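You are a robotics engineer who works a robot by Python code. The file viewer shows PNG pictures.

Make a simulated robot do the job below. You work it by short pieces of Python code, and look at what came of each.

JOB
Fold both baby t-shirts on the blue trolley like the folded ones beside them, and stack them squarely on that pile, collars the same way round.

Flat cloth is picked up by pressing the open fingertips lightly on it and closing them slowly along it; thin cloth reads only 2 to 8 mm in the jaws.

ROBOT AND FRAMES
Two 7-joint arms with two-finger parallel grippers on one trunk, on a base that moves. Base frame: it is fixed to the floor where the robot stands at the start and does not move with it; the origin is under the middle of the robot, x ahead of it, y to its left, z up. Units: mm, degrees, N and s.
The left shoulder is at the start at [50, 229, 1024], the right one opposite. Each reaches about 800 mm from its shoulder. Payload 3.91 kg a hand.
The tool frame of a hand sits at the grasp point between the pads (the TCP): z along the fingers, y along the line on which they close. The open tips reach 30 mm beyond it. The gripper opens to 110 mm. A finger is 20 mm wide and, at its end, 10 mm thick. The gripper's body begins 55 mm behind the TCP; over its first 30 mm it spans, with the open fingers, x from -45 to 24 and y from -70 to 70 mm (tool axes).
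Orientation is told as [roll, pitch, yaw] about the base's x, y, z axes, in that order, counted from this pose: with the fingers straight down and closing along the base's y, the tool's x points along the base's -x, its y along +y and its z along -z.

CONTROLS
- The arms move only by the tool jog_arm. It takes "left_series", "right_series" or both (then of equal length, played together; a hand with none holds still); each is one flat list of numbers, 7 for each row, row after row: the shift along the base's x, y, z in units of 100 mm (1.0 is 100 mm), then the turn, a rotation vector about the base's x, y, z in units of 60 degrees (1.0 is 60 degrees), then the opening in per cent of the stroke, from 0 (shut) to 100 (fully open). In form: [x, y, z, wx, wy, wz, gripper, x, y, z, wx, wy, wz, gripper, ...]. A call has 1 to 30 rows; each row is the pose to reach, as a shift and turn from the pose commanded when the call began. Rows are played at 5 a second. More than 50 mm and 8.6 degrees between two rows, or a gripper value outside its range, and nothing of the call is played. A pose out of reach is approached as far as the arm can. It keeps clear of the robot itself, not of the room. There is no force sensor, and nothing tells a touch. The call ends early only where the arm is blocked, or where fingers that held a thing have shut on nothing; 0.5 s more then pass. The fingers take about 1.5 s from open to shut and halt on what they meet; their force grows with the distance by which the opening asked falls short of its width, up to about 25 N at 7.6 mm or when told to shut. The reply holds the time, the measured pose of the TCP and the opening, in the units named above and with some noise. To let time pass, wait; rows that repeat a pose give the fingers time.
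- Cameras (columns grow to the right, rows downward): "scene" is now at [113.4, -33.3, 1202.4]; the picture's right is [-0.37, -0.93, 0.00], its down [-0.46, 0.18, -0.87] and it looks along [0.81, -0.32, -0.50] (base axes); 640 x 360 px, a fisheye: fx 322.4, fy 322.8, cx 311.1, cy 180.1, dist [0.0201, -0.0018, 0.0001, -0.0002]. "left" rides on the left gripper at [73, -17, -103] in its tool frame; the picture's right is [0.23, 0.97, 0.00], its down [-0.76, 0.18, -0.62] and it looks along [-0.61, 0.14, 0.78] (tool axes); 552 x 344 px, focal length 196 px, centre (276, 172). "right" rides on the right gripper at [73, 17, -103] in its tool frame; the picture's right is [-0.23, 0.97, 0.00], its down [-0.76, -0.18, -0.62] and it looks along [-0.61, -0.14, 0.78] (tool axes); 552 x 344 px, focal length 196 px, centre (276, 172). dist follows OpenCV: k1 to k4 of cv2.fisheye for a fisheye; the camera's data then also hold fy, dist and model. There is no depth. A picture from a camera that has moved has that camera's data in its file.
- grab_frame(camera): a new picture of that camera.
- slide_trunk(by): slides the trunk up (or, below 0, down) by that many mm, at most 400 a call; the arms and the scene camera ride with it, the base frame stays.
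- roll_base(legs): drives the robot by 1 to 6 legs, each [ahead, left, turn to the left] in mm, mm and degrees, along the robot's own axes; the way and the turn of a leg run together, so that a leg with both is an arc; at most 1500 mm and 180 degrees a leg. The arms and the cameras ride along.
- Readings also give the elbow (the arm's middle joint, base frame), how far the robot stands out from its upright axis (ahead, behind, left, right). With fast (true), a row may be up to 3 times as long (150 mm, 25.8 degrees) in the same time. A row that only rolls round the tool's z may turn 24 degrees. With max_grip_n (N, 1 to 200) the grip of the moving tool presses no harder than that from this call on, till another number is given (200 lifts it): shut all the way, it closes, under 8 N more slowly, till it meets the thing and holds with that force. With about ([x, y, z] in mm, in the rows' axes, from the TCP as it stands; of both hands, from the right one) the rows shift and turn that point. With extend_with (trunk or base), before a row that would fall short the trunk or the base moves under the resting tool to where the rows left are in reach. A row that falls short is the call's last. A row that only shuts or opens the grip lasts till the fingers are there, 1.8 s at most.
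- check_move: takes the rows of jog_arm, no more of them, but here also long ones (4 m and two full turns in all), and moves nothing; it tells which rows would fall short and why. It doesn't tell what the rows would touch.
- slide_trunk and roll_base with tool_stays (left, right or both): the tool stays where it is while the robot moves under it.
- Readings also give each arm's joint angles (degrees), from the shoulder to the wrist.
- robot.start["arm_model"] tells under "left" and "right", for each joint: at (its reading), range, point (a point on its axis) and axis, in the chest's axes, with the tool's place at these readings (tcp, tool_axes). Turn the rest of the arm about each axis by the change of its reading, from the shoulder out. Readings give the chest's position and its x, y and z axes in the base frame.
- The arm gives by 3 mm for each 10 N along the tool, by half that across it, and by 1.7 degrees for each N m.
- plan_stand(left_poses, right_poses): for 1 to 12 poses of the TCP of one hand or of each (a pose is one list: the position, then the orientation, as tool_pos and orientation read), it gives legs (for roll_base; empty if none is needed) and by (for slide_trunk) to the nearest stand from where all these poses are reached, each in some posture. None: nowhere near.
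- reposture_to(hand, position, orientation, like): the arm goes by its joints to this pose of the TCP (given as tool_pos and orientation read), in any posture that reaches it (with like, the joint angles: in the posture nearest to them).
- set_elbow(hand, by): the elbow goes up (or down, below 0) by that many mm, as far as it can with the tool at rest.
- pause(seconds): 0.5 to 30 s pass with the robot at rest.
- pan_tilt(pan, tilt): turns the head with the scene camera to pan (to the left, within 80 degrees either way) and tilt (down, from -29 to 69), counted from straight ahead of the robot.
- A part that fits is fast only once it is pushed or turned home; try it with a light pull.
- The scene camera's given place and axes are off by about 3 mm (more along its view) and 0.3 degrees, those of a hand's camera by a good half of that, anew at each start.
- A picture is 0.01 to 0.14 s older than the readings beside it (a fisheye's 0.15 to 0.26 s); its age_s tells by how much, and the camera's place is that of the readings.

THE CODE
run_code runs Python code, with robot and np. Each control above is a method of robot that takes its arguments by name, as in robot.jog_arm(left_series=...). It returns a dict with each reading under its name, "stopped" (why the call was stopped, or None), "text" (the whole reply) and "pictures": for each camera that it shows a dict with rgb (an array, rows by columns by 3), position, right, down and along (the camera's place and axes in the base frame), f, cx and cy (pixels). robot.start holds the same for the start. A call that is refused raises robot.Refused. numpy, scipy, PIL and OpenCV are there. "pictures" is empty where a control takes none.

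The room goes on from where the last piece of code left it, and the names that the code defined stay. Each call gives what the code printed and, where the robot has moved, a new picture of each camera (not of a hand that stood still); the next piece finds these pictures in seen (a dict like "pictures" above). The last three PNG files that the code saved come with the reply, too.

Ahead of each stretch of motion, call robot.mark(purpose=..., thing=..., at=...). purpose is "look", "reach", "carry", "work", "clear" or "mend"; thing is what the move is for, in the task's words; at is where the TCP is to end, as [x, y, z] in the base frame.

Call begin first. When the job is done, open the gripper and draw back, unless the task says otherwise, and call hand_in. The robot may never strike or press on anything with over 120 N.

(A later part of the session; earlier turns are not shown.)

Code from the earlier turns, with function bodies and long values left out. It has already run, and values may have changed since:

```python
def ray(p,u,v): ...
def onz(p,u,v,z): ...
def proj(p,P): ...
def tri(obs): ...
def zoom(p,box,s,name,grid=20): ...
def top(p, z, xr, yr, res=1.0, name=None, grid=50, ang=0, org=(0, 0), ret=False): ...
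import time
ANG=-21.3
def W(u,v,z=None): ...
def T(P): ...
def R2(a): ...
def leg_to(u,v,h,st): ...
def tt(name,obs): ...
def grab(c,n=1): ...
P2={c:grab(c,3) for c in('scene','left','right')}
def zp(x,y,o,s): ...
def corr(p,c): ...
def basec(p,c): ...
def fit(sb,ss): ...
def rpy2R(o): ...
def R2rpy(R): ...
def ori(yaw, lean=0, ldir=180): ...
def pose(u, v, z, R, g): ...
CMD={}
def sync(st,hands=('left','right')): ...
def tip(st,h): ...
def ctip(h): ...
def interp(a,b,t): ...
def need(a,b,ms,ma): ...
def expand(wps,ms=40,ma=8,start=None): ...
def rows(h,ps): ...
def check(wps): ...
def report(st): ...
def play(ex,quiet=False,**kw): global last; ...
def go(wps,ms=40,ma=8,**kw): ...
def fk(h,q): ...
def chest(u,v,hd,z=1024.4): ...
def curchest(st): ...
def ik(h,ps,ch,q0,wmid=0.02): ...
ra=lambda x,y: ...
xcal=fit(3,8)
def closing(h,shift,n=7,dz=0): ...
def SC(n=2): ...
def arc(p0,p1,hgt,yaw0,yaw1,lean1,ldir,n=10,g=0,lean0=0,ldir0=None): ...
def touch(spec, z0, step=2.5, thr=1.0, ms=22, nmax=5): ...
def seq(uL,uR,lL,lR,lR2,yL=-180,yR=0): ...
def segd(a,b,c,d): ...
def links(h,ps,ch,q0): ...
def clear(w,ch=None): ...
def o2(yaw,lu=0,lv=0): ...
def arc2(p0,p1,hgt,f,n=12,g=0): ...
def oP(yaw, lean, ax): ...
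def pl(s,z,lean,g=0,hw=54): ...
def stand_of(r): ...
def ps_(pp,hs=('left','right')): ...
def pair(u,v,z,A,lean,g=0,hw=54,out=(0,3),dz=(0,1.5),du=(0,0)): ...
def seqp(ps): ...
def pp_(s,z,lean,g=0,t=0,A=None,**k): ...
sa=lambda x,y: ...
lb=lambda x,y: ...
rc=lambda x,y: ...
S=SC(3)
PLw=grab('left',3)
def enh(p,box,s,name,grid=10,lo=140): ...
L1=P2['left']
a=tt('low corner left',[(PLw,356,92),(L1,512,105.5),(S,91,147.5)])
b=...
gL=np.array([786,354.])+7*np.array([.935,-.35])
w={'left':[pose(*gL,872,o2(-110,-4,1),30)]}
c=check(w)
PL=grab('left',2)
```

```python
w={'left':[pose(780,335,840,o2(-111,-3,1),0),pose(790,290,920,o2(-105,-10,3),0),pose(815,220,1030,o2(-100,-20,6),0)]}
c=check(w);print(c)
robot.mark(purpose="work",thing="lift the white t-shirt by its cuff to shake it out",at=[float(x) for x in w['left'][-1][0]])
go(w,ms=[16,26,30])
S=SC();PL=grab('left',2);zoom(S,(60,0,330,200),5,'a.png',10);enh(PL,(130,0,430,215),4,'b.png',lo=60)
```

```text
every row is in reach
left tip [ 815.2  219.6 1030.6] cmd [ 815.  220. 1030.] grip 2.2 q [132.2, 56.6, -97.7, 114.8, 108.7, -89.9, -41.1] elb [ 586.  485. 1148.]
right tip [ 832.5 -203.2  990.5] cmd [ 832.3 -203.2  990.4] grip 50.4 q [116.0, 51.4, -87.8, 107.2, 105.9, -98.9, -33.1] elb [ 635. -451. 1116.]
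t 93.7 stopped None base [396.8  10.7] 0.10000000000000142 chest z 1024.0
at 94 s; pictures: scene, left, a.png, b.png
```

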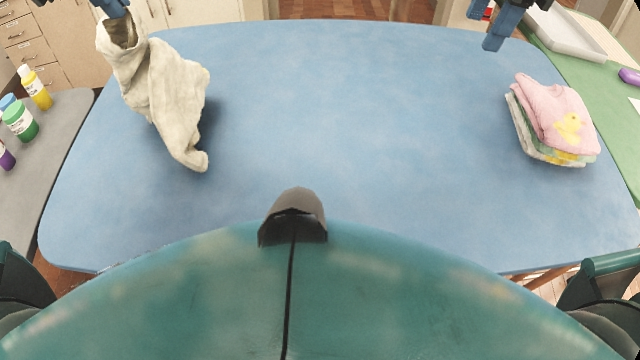

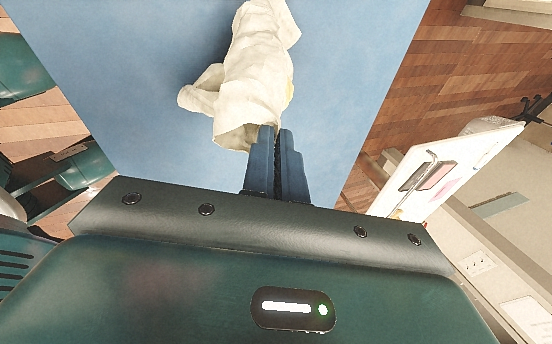

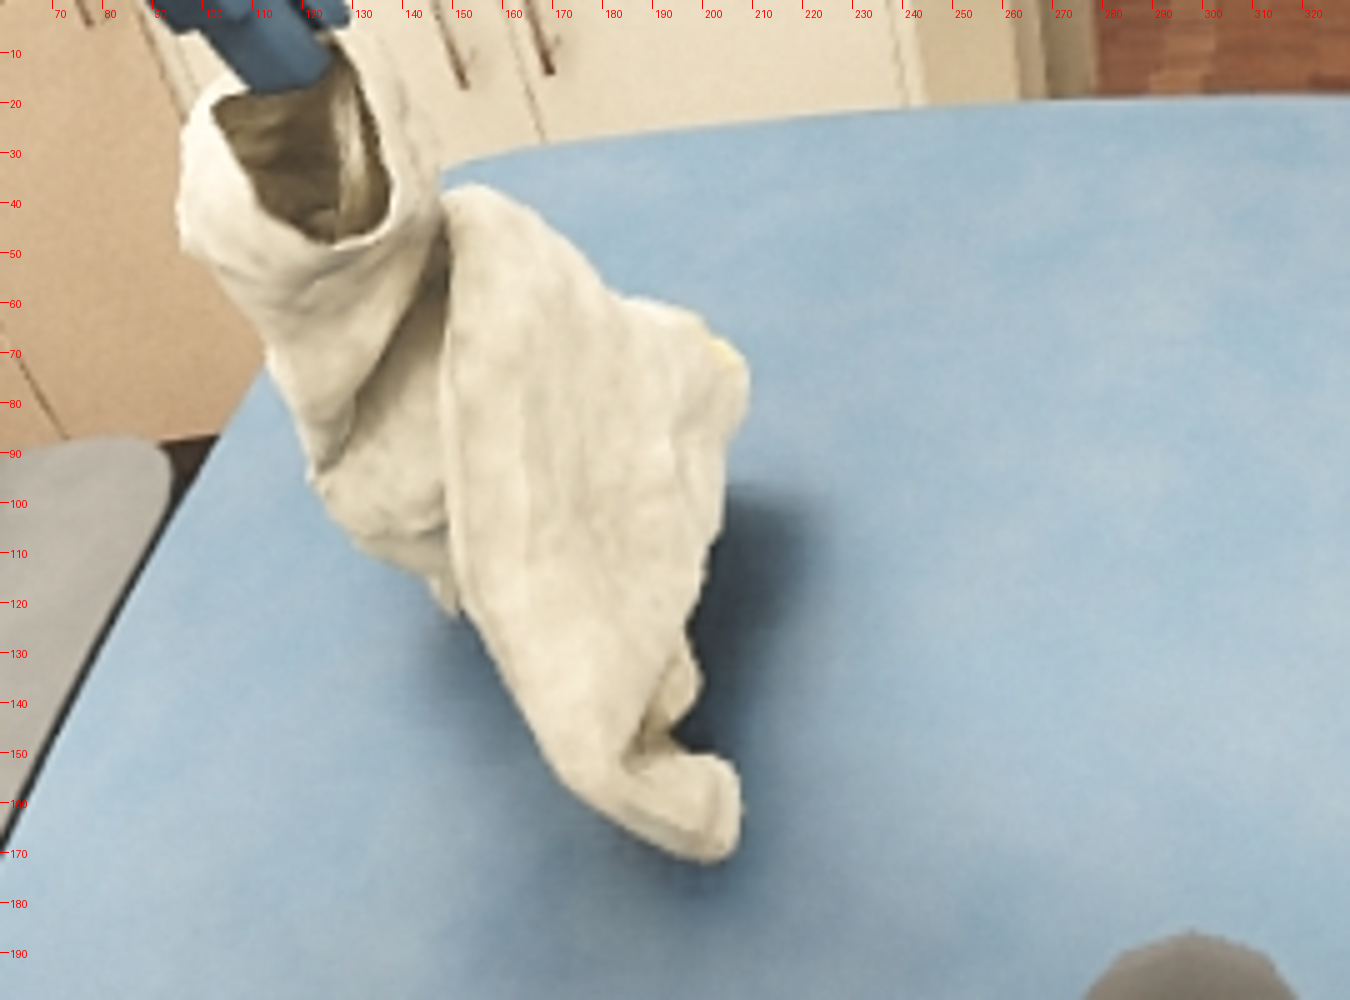

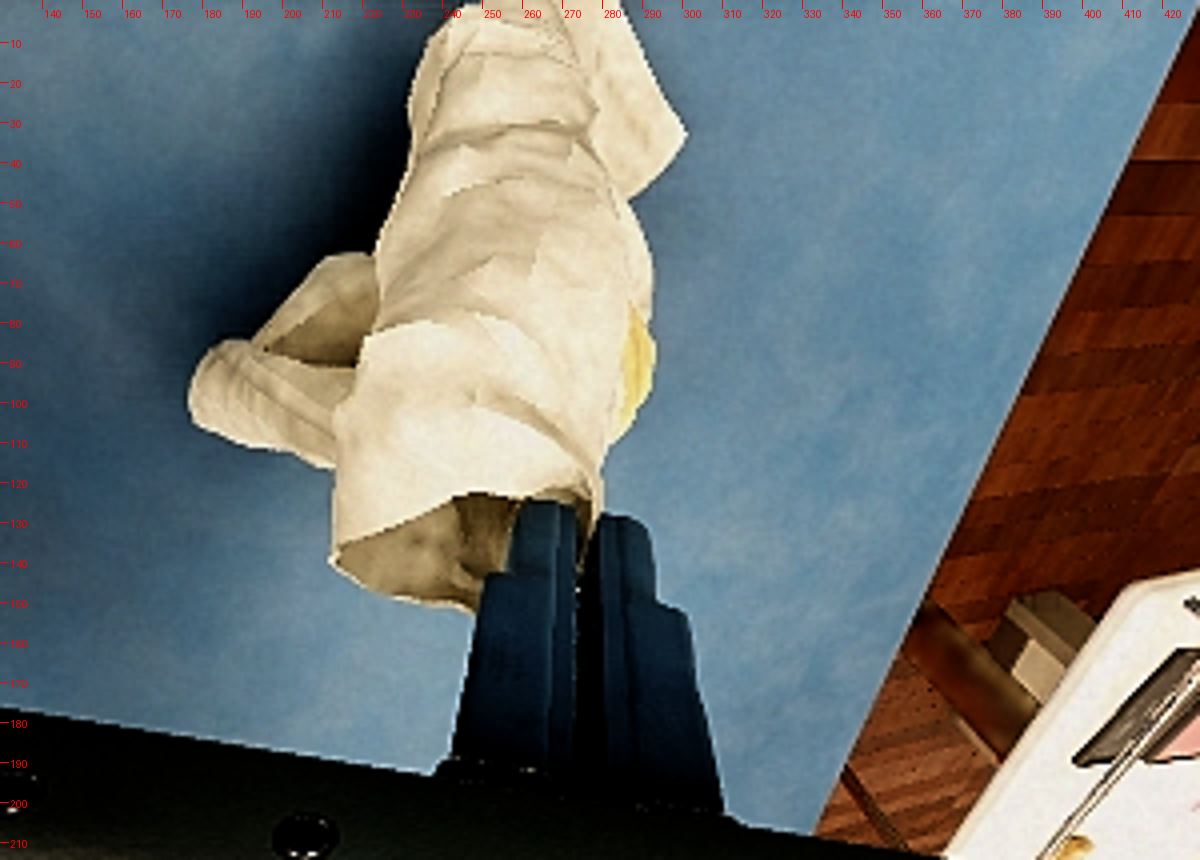

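```python
last=robot.slide_trunk(by=170);sync(last);report(last)
w={'left':[pose(860,90,1270,o2(-90,-35,15),0)]}
c=check(w);print(c)
if c.startswith('every') and last['left_grip_width']>1:
    go(w,ms=30)
    last=robot.pan_tilt(pan=0,tilt=40)
    S=SC();PL=grab('left',2);PR=grab('right',2);zoom(S,(130,0,430,280),4,'a.png',10)
```

```text
left tip [ 815.   220.4 1199.2] cmd [ 815.   220.4 1199.2] grip 2.2 q [132.3, 56.7, -98.0, 115.0, 108.7, -89.6, -41.2] elb [ 586.  485. 1317.]
right tip [ 832.5 -203.1 1159.3] cmd [ 832.5 -203.1 1159.3] grip 50.4 q [116.1, 51.4, -88.1, 107.3, 106.0, -98.7, -33.1] elb [ 635. -451. 1286.]
t 96.9 stopped None base [396.8  10.7] 0.10000000000000142 chest z 1193.9
every row is in reach
left tip [ 859.2   89.3 1270.5] cmd [ 860.   90. 1270.] grip 2.2 q [133.6, 38.7, -93.4, 107.8, 101.4, -76.5, -17.2] elb [ 631.  416. 1370.]
right tip [ 832.5 -203.2 1159.7] cmd [ 832.5 -203.1 1159.3] grip 50.4 q [116.0, 51.4, -88.2, 107.4, 105.8, -98.6, -33.1] elb [ 635. -451. 1288.]
t 99.1 stopped None base [396.8  10.7] 0.10000000000000142 chest z 1195.4
at 102 s; pictures: scene, right, left, a.png
```

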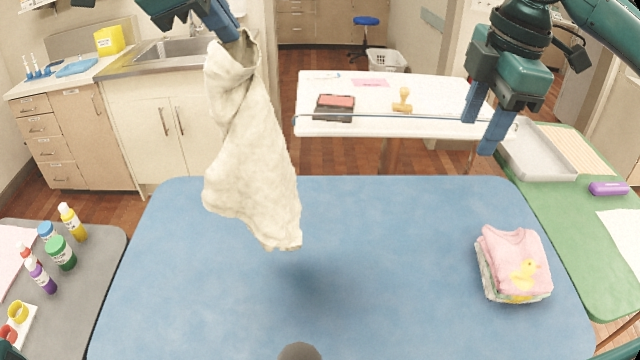

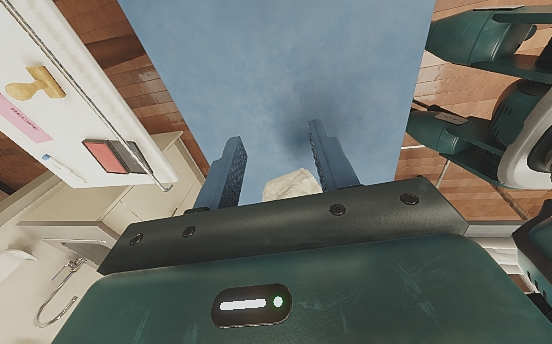

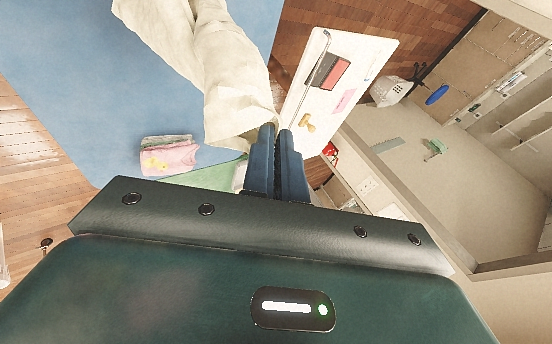

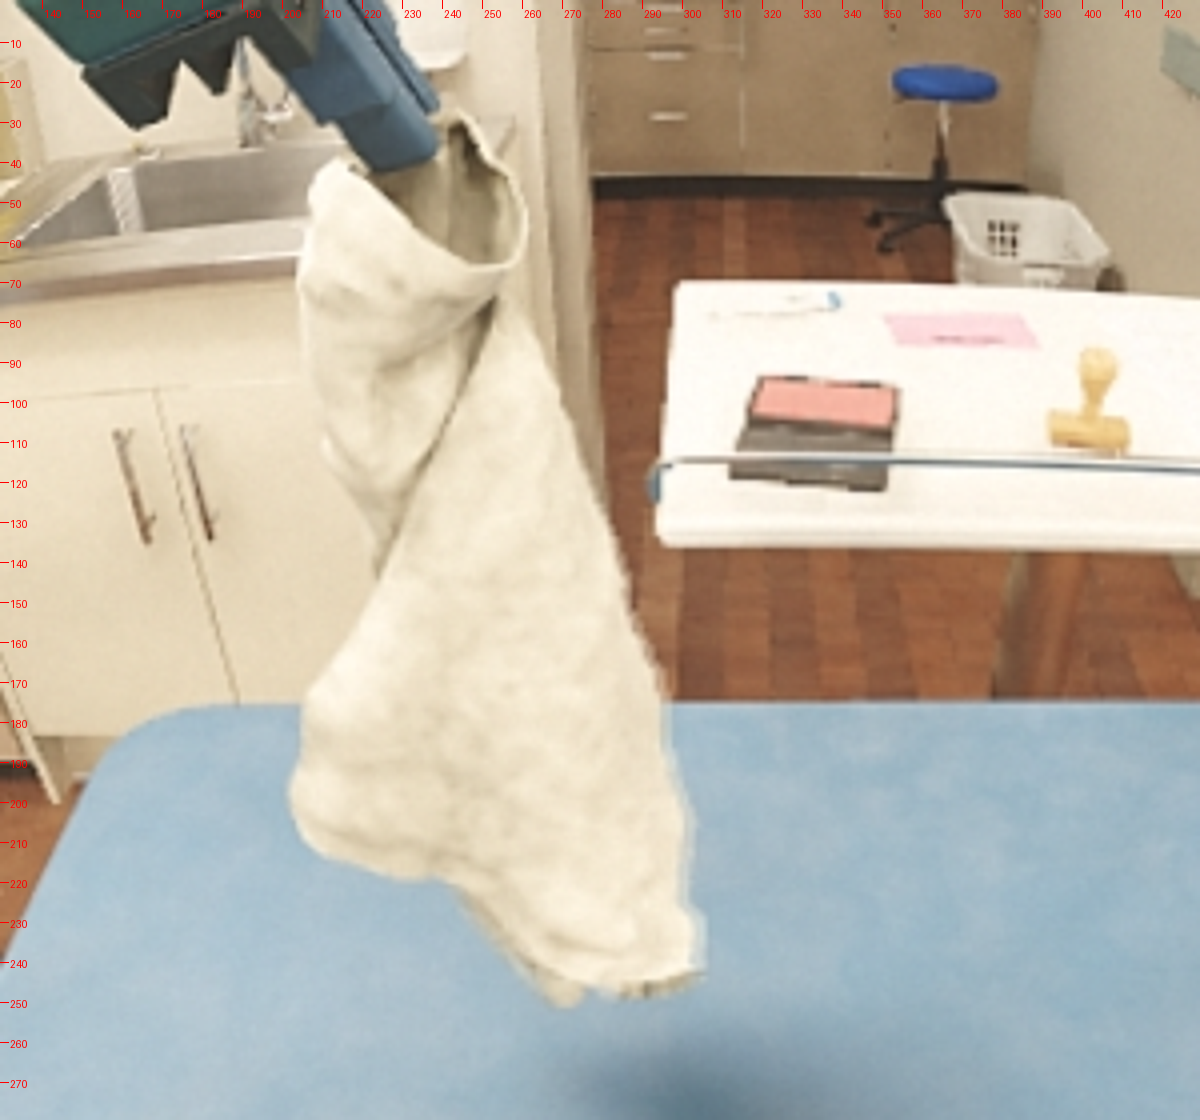

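```python
w={'left':[pose(860,85,1280,o2(-15,-32,14),0),pose(860,80,1290,o2(60,-30,12),0)],
   'right':[pose(835,-190,1080,o2(90,-10,-30),80),pose(840,-170,1000,o2(90,-10,-60),80)]}
c=check(w);print(c)
if c.startswith('every'):
    robot.mark(purpose="work",thing="turn the white t-shirt to bring its other sleeve to the right hand",at=[float(x) for x in w['left'][-1][0]])
    go(w,ms=30,ma=7)
    time.sleep(3)
    S=SC(1);PL=grab('left',1);PR=grab('right',1);zoom(S,(130,0,430,280),4,'a.png',10);zoom(PR,(100,0,450,215),4,'b.png',10)
```

```text
every row is in reach
left tip [ 859.8   79.8 1290.9] cmd [ 860.   80. 1290.] grip 2.2 q [144.6, 31.4, -105.4, 98.2, 115.4, -74.9, 125.4] elb [ 610.  382. 1416.]
right tip [ 839.7 -170.1 1000.6] cmd [ 840. -170. 1000.] grip 80.4 q [71.1, 72.6, -83.9, 106.5, 140.5, -47.2, -85.1] elb [ 554. -511. 1161.]
t 106.6 stopped None base [396.8  10.7] 0.10000000000000142 chest z 1195.1
at 108 s; pictures: scene, right, left, a.png, b.png
```

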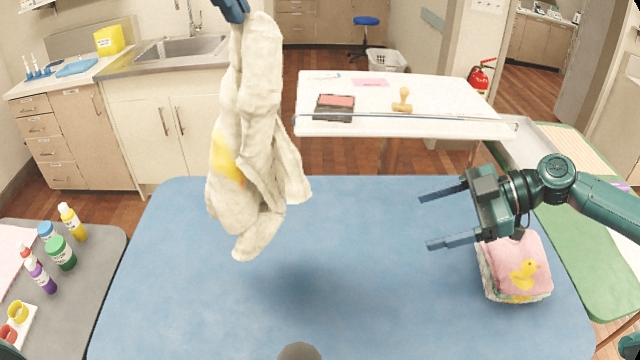

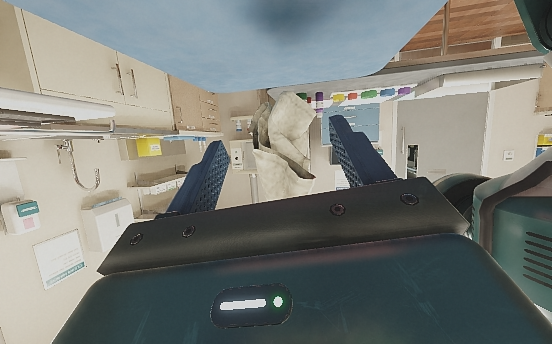

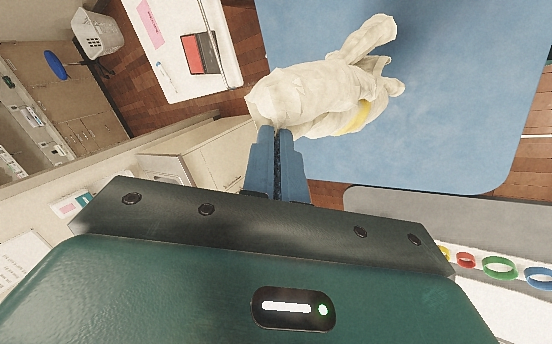

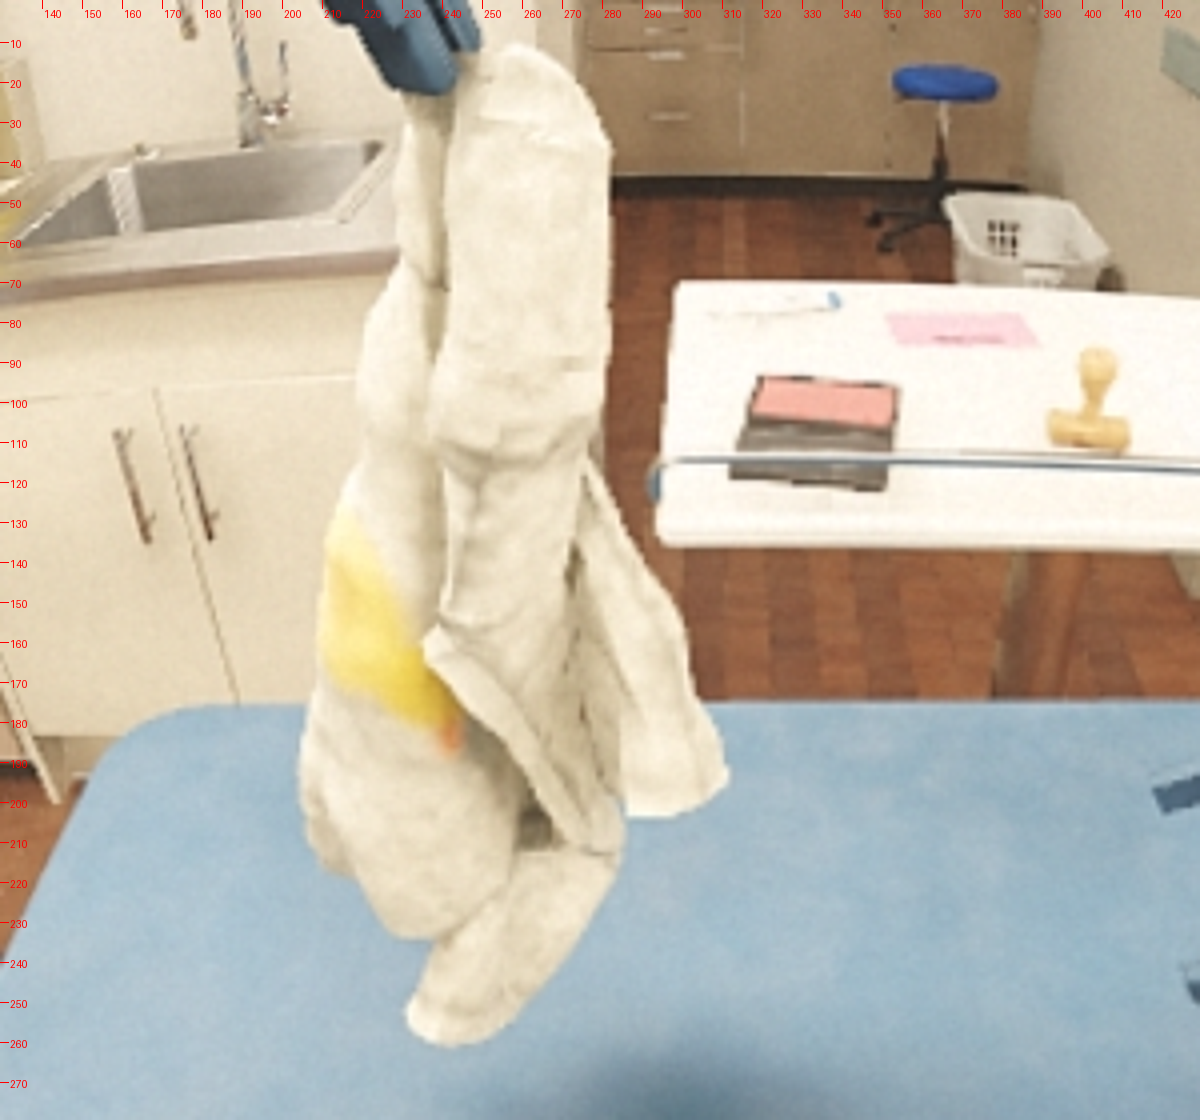

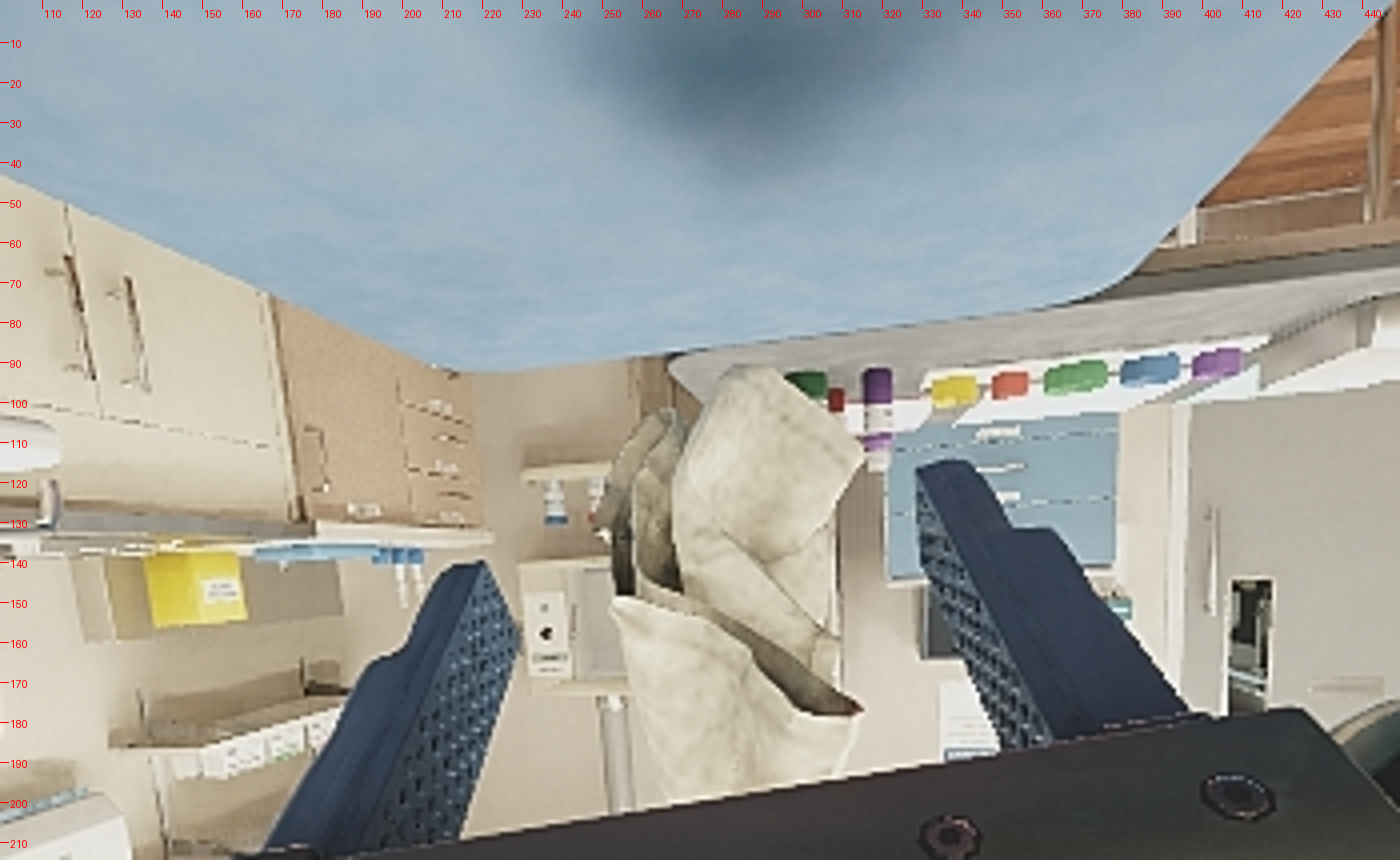

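```python
S=SC(2);PL=grab('left',2);PR=grab('right',2)
enh(S,(185,110,335,275),6,'a.png',10,lo=90);enh(PR,(225,75,345,205),8,'b.png',10,lo=40);enh(PL,(235,0,425,150),6,'c.png',10,lo=90)
print(ctip('left'),ctip('right'))
```

```text
[ 860.   80. 1290.] [ 840. -170. 1000.]
at 108 s; pictures: a.png, b.png, c.png
```

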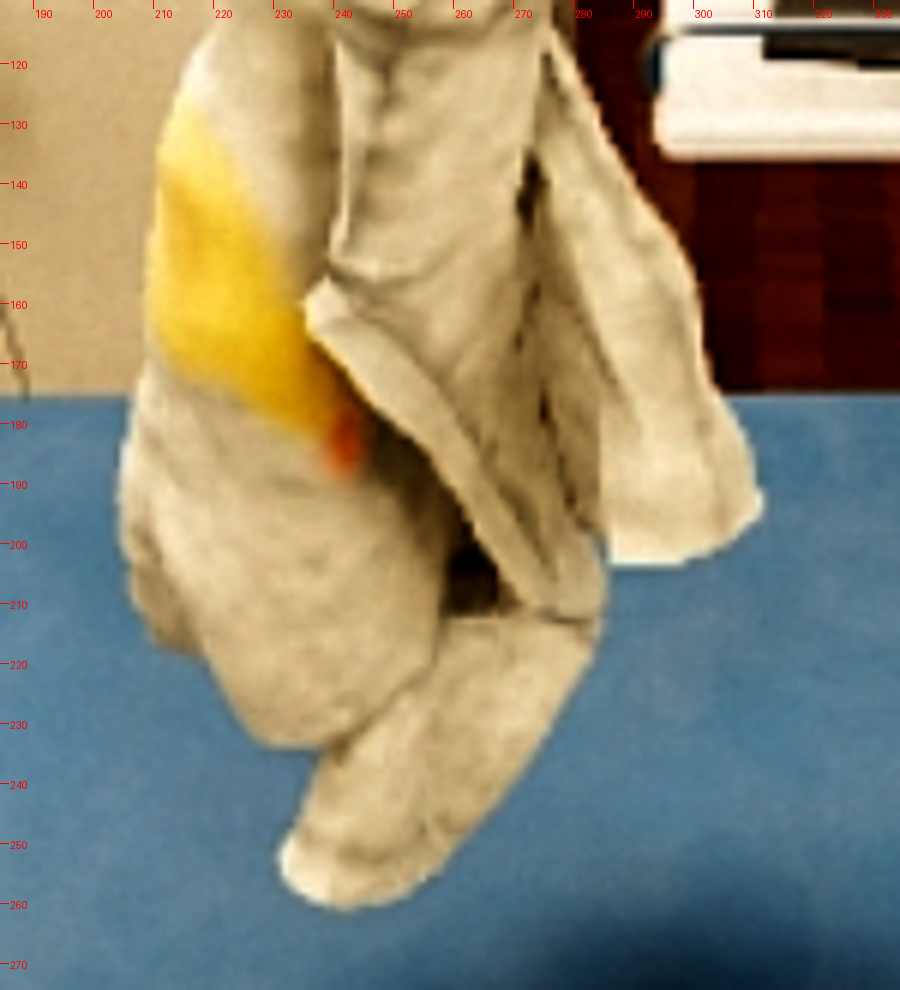

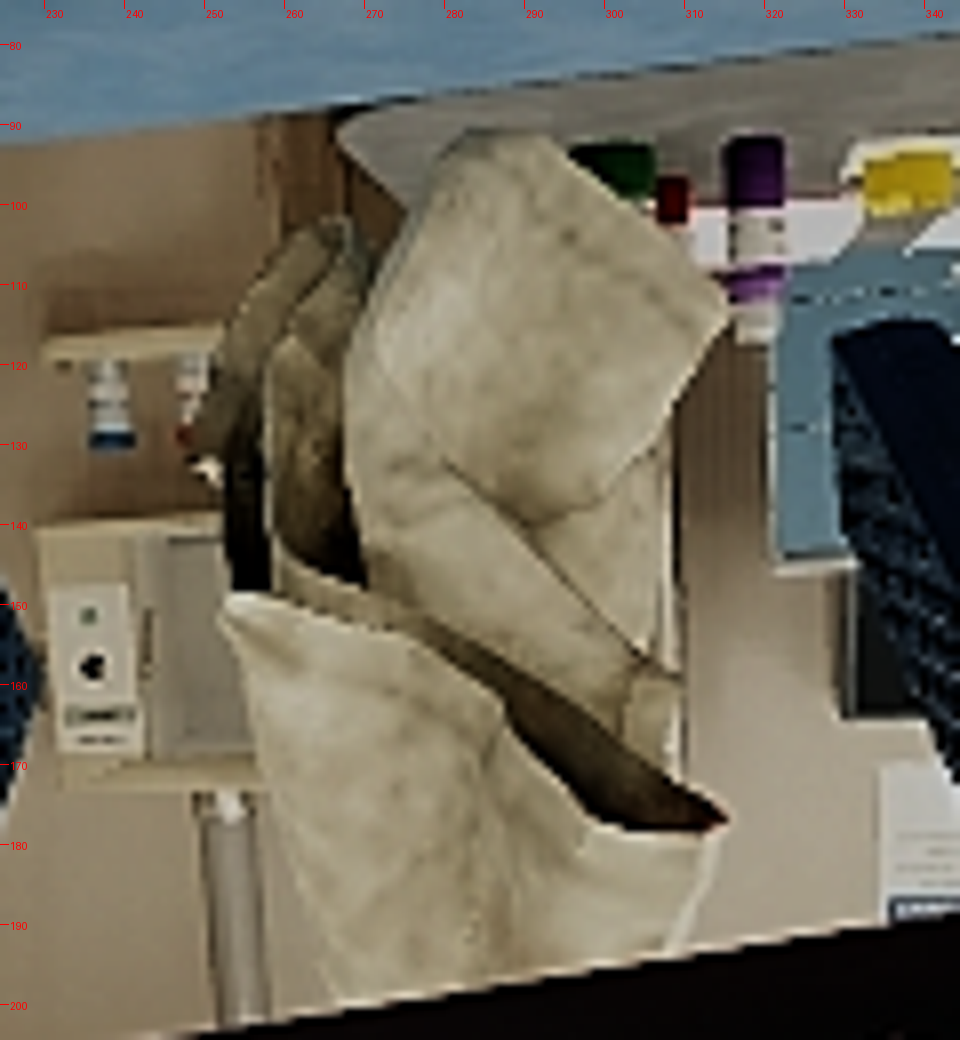

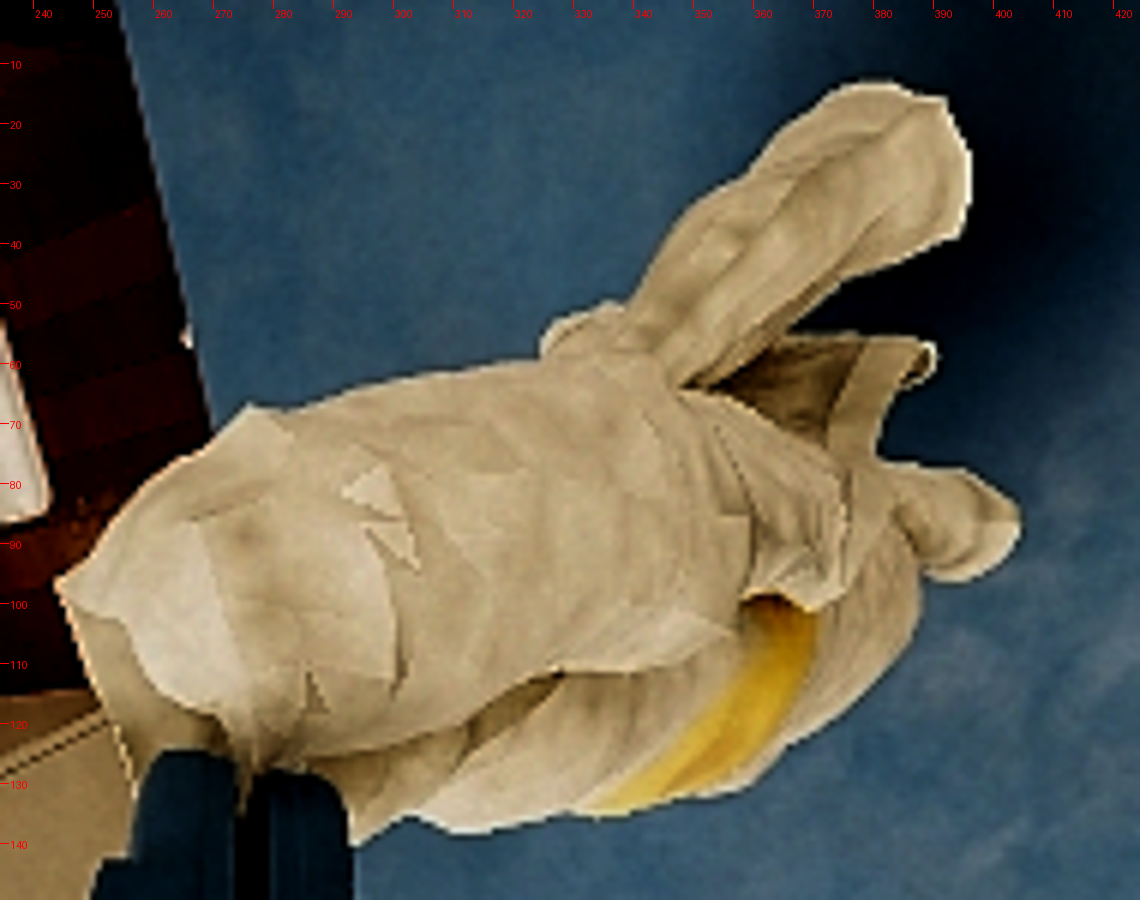

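```python
print(T(PR['position']),T(S['position']),T(PL['position']))
def epi(pa_,uv,pb_,zs):
    o,d=ray(pa_,*uv);return [(T(o+d*t).round().tolist(),proj(pb_,o+d*t).round(1).tolist()) for t in zs]
for nm,uv in(('near corner',(315.5,112)),('low corner',(287,90.5)),('cuff mid',(303,100)),('armhole apex',(290,140)),('top edge',(268,120)),('underarm',(307,128))):
    print(nm)
    o,d=ray(PR,*uv)
    for v in(40,70,100,130):
        t=(v-T(o)[1])/T(d)[1];X=o+d*t;print('   ',T(X).round(),'S',proj(S,X).round(),'L',proj(PL,X).round())
```

```text
[ 809.62483838 -320.49543067 1001.5       ] [ 505.34512791    4.31106766 1358.24472903] [ 769.61918045   35.3820164  1406.4       ]
near corner
    [808.  40. 959.] S [288. 251.] L [399.  44.]
    [808.  70. 955.] S [269. 252.] L [398.  63.]
    [808. 100. 951.] S [251. 254.] L [398.  81.]
    [808. 130. 948.] S [233. 254.] L [398.  97.]
low corner
    [856.  40. 918.] S [291. 243.] L [372.  50.]
    [860.  70. 911.] S [274. 244.] L [371.  67.]
    [864. 100. 905.] S [258. 244.] L [370.  82.]
    [868. 130. 898.] S [243. 245.] L [369.  96.]
cuff mid
    [829.  40. 937.] S [290. 249.] L [387.  47.]
    [831.  70. 931.] S [272. 250.] L [386.  65.]
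    [832. 100. 926.] S [255. 251.] L [385.  81.]
    [834. 130. 921.] S [238. 252.] L [385.  96.]
armhole apex
    [ 855.   40. 1004.] S [288. 209.] L [363.  53.]
    [ 858.   70. 1005.] S [269. 207.] L [362.  73.]
    [ 862.  100. 1005.] S [251. 205.] L [360.  92.]
    [ 866.  130. 1005.] S [233. 203.] L [359. 108.]
top edge
    [894.  40. 966.] S [291. 209.] L [346.  57.]
    [901.  70. 963.] S [274. 207.] L [344.  75.]
    [908. 100. 960.] S [257. 205.] L [343.  91.]
    [915. 130. 957.] S [242. 204.] L [341. 105.]
underarm
    [823.  40. 985.] S [288. 233.] L [386.  47.]
    [825.  70. 983.] S [269. 233.] L [385.  67.]
    [826. 100. 982.] S [249. 232.] L [385.  86.]
    [827. 130. 981.] S [231. 232.] L [384. 103.]
at 108 s; pictures: none, as the robot has not moved
```

```python
w={'left':[pose(860,80,1345,o2(-30,-32,14),0)],
   'right':[pose(850,-110,985,o2(90,-12,-78),70)]}
c=check(w);print(c)
if c.startswith('every'):
    robot.mark(purpose="reach",thing="second sleeve cuff of the white t-shirt",at=[float(x) for x in W(850,60,975)])
    go(w,ms=25,ma=6)
    time.sleep(3)
    S=SC(1);PL=grab('left',1);PR=grab('right',1);zoom(S,(150,0,400,260),4.5,'a.png',10);zoom(PR,(170,30,400,215),5,'b.png',10)
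```

```text
every row is in reach
left tip [ 859.9   79.8 1345.3] cmd [ 860.   80. 1345.] grip 2.2 q [140.2, 30.9, -93.1, 90.6, 111.9, -84.2, 34.1] elb [ 624.  379. 1407.]
right tip [ 850.  -110.   986.5] cmd [ 850. -110.  985.] grip 71.4 q [45.8, 61.7, -64.4, 101.2, 152.5, -43.4, -101.8] elb [ 570. -486. 1088.]
t 111.1 stopped None base [396.8  10.7] 0.10000000000000142 chest z 1195.4
at 111 s; pictures: scene, right, left, a.png, b.png
```

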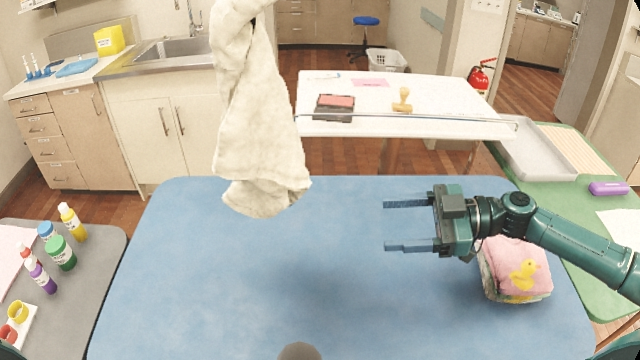

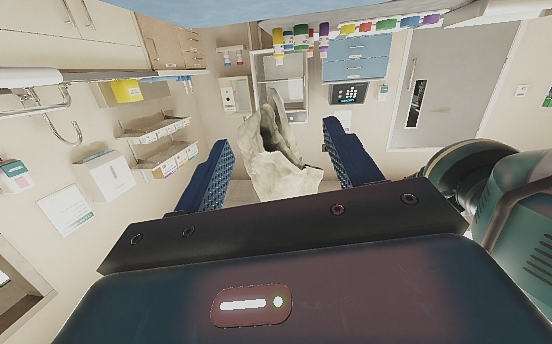

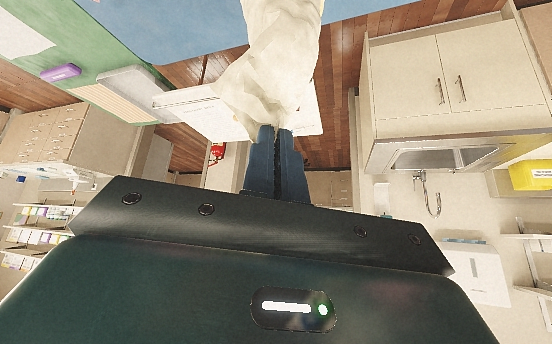

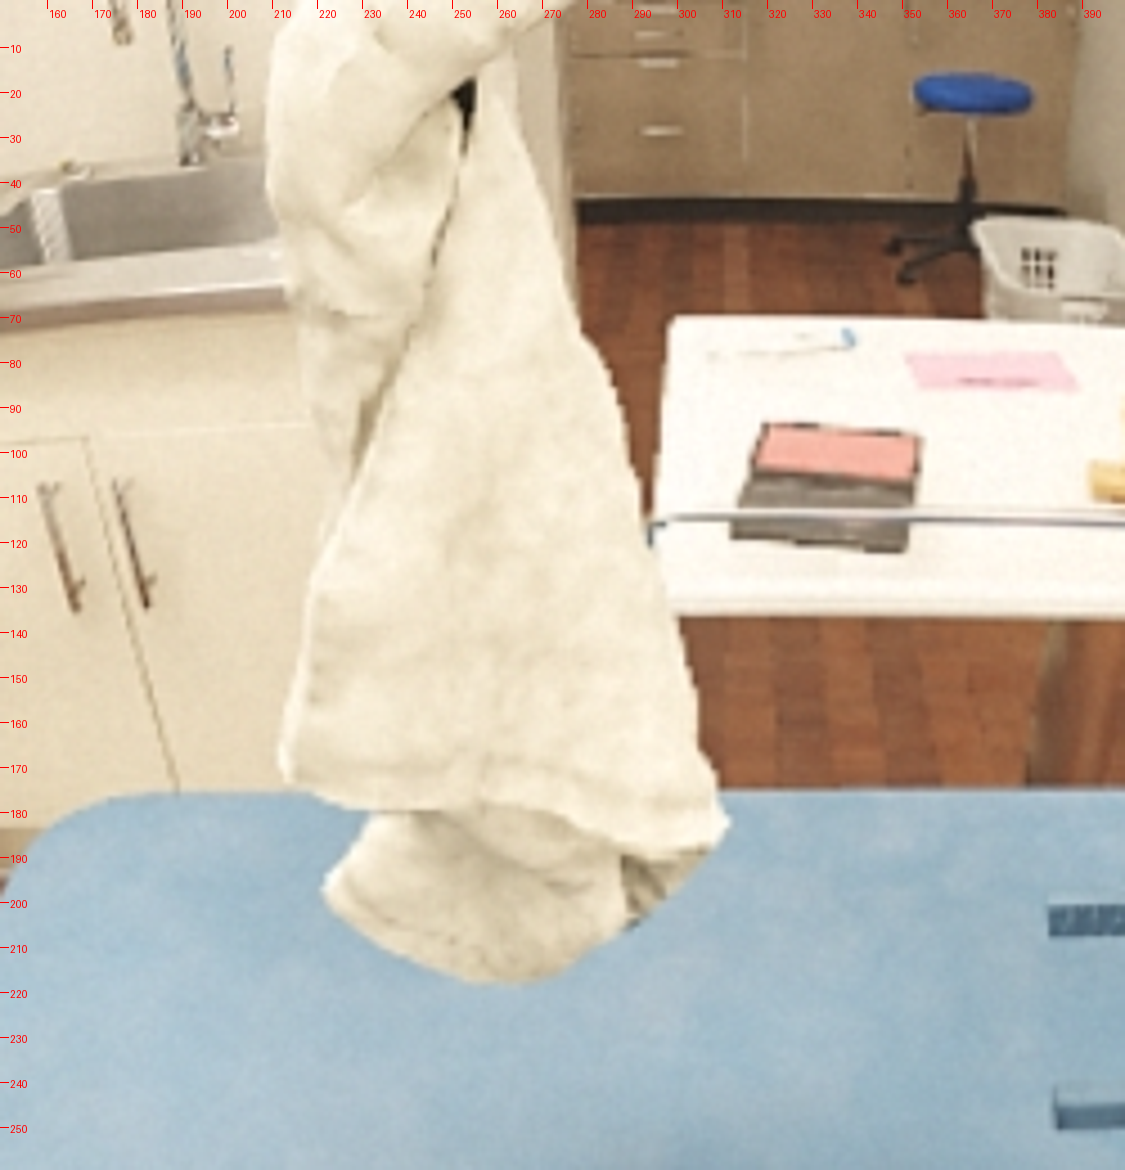

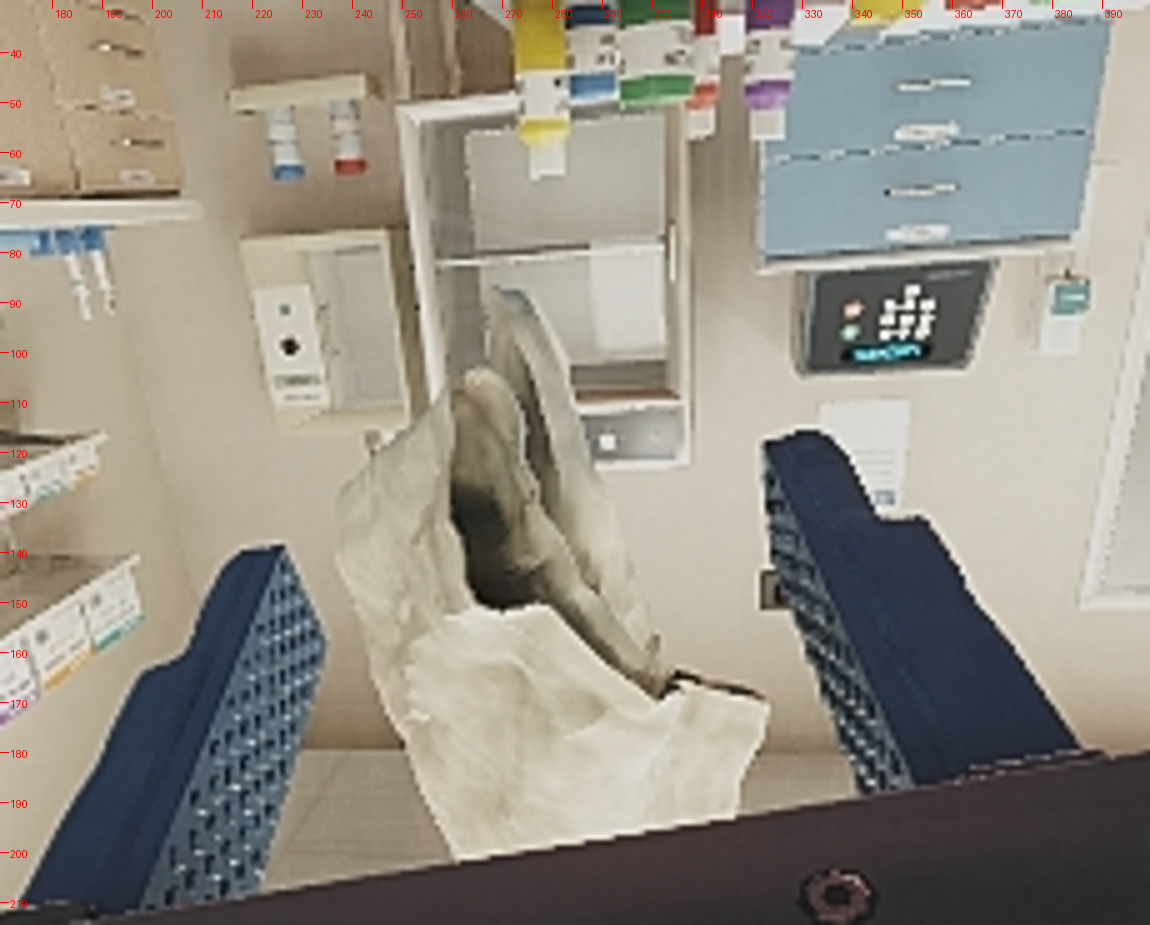

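```python
tt('low',[(S,262,218),(PR,271,87)])
tt('hem right',[(S,311.5,182),(PR,268,152)])
tt('hem corner near',[(S,212.5,172),(PR,323,169)])
for nm,uv in(('low',(271,87)),('mid',(282,106)),('body low',(265,103)),('far hem',(260,108)),('top edge',(276,120))):
    print(nm)
    o,d=ray(PR,*uv)
    for v in(20,50,80,110,140):
        t=(v-T(o)[1])/T(d)[1];X=o+d*t;print('   ',T(X).round(),'S',proj(S,X).round())
for sy in(-1,1):
    R=rpy2R(last['right_orientation']);t=np.array(last['right_tool_pos'])
    print([proj(S,t+R@np.array([sx*10,sy*35.7,30])).round(1) for sx in(1,-1)])
zoom(S,(370,180,450,270),10,'a.png',10);enh(PR,(230,75,330,180),9,'b.png',10,lo=30)
```

```text
low [885.2  88.1 959.6] [5.7 5.7]
hem right [ 882.1    2.6 1039.8] [3.3 3.3]
hem corner near [ 798.3  121.2 1127.2] [2.6 2.6]
low
    [876.  20. 959.] S [302. 219.]
    [882.  50. 961.] S [285. 216.]
    [888.  80. 963.] S [267. 212.]
    [894. 110. 965.] S [250. 209.]
    [900. 140. 967.] S [234. 205.]
mid
    [863.  20. 983.] S [302. 215.]
    [868.  50. 988.] S [283. 211.]
    [872.  80. 993.] S [265. 206.]
    [877. 110. 998.] S [246. 202.]
    [ 881.  140. 1002.] S [229. 198.]
body low
    [886.  20. 978.] S [302. 207.]
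    [893.  50. 982.] S [284. 202.]
    [900.  80. 987.] S [267. 197.]
    [907. 110. 991.] S [249. 193.]
    [915. 140. 995.] S [233. 188.]
far hem
    [894.  20. 984.] S [302. 201.]
    [902.  50. 989.] S [284. 196.]
    [910.  80. 994.] S [267. 190.]
    [918. 110. 999.] S [250. 185.]
    [ 926.  140. 1004.] S [233. 180.]
top edge
    [ 873.   20. 1002.] S [301. 202.]
    [ 878.   50. 1008.] S [283. 197.]
    [ 884.   80. 1015.] S [264. 191.]
    [ 890.  110. 1022.] S [245. 186.]
    [ 895.  140. 1029.] S [227. 180.]
[array([383.1, 204.2]), array([382.5, 196.9])]
[array([383.6, 240.7]), array([383.2, 233.9])]
at 111 s; pictures: a.png, b.png
```

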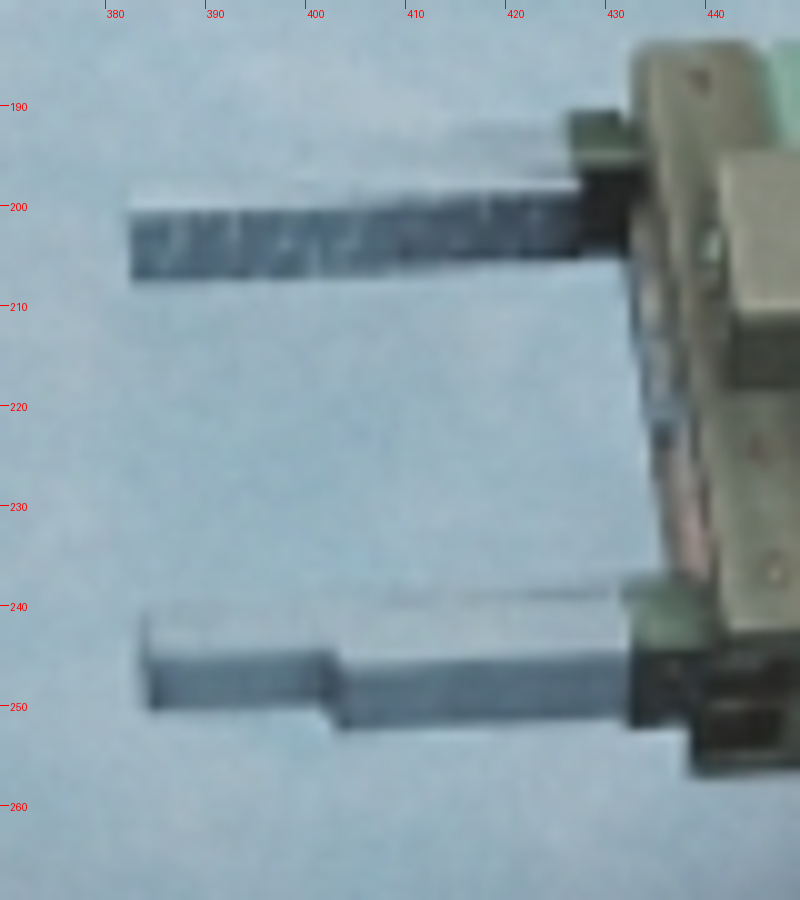

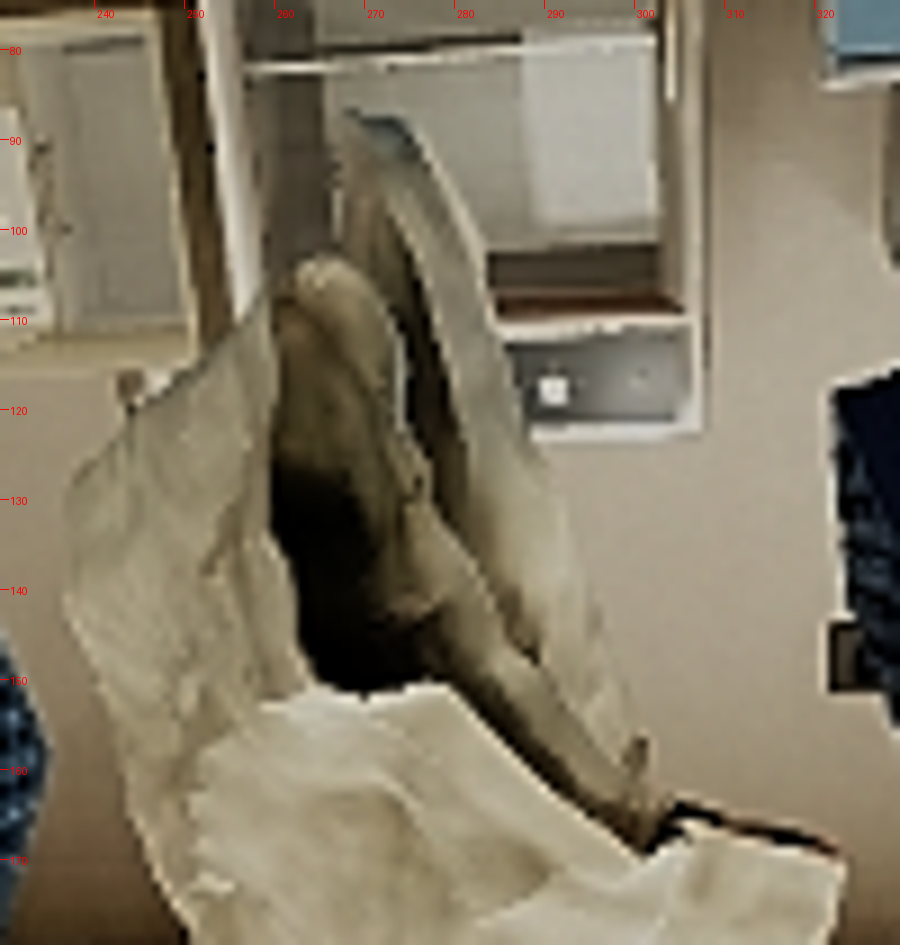

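```python
Rg=o2(90,-9,-89)
w={'right':[pose(872,35,970,Rg,46)]}
c=check({'right':w['right']+[pose(883,105,970,Rg,46)]});print(c)
if c.startswith('every'):
    go(w,ms=28)
    S=SC(1);PR=grab('right',1);zoom(S,(190,130,390,270),5.5,'a.png',10);zoom(PR,(190,60,370,215),6,'b.png',10)
    for t in(0,30,50,70): print(t,proj(PR,CMD['right'][0]+(30+t)*Rg[:,2]).round(1),T(CMD['right'][0]+(30+t)*Rg[:,2]).round())
```

```text
every row is in reach
left tip [ 859.7   79.7 1345.3] cmd [ 860.   80. 1345.] grip 2.2 q [140.2, 30.9, -93.1, 90.6, 111.9, -84.2, 34.2] elb [ 624.  379. 1407.]
right tip [871.9  35.3 970.7] cmd [872.  35. 970.] grip 46.5 q [38.5, 33.7, -56.5, 89.5, 140.4, -40.5, -97.5] elb [ 622. -379.  993.]
t 113.0 stopped None base [396.8  10.7] 0.10000000000000142 chest z 1195.3
0 [274.9 137.7] [872.  35. 970.]
30 [275.1 121.3] [875.  65. 970.]
50 [275.2 112.5] [877.  85. 970.]
70 [275.3 105.2] [879. 105. 969.]
at 113 s; pictures: scene, right, a.png, b.png
```

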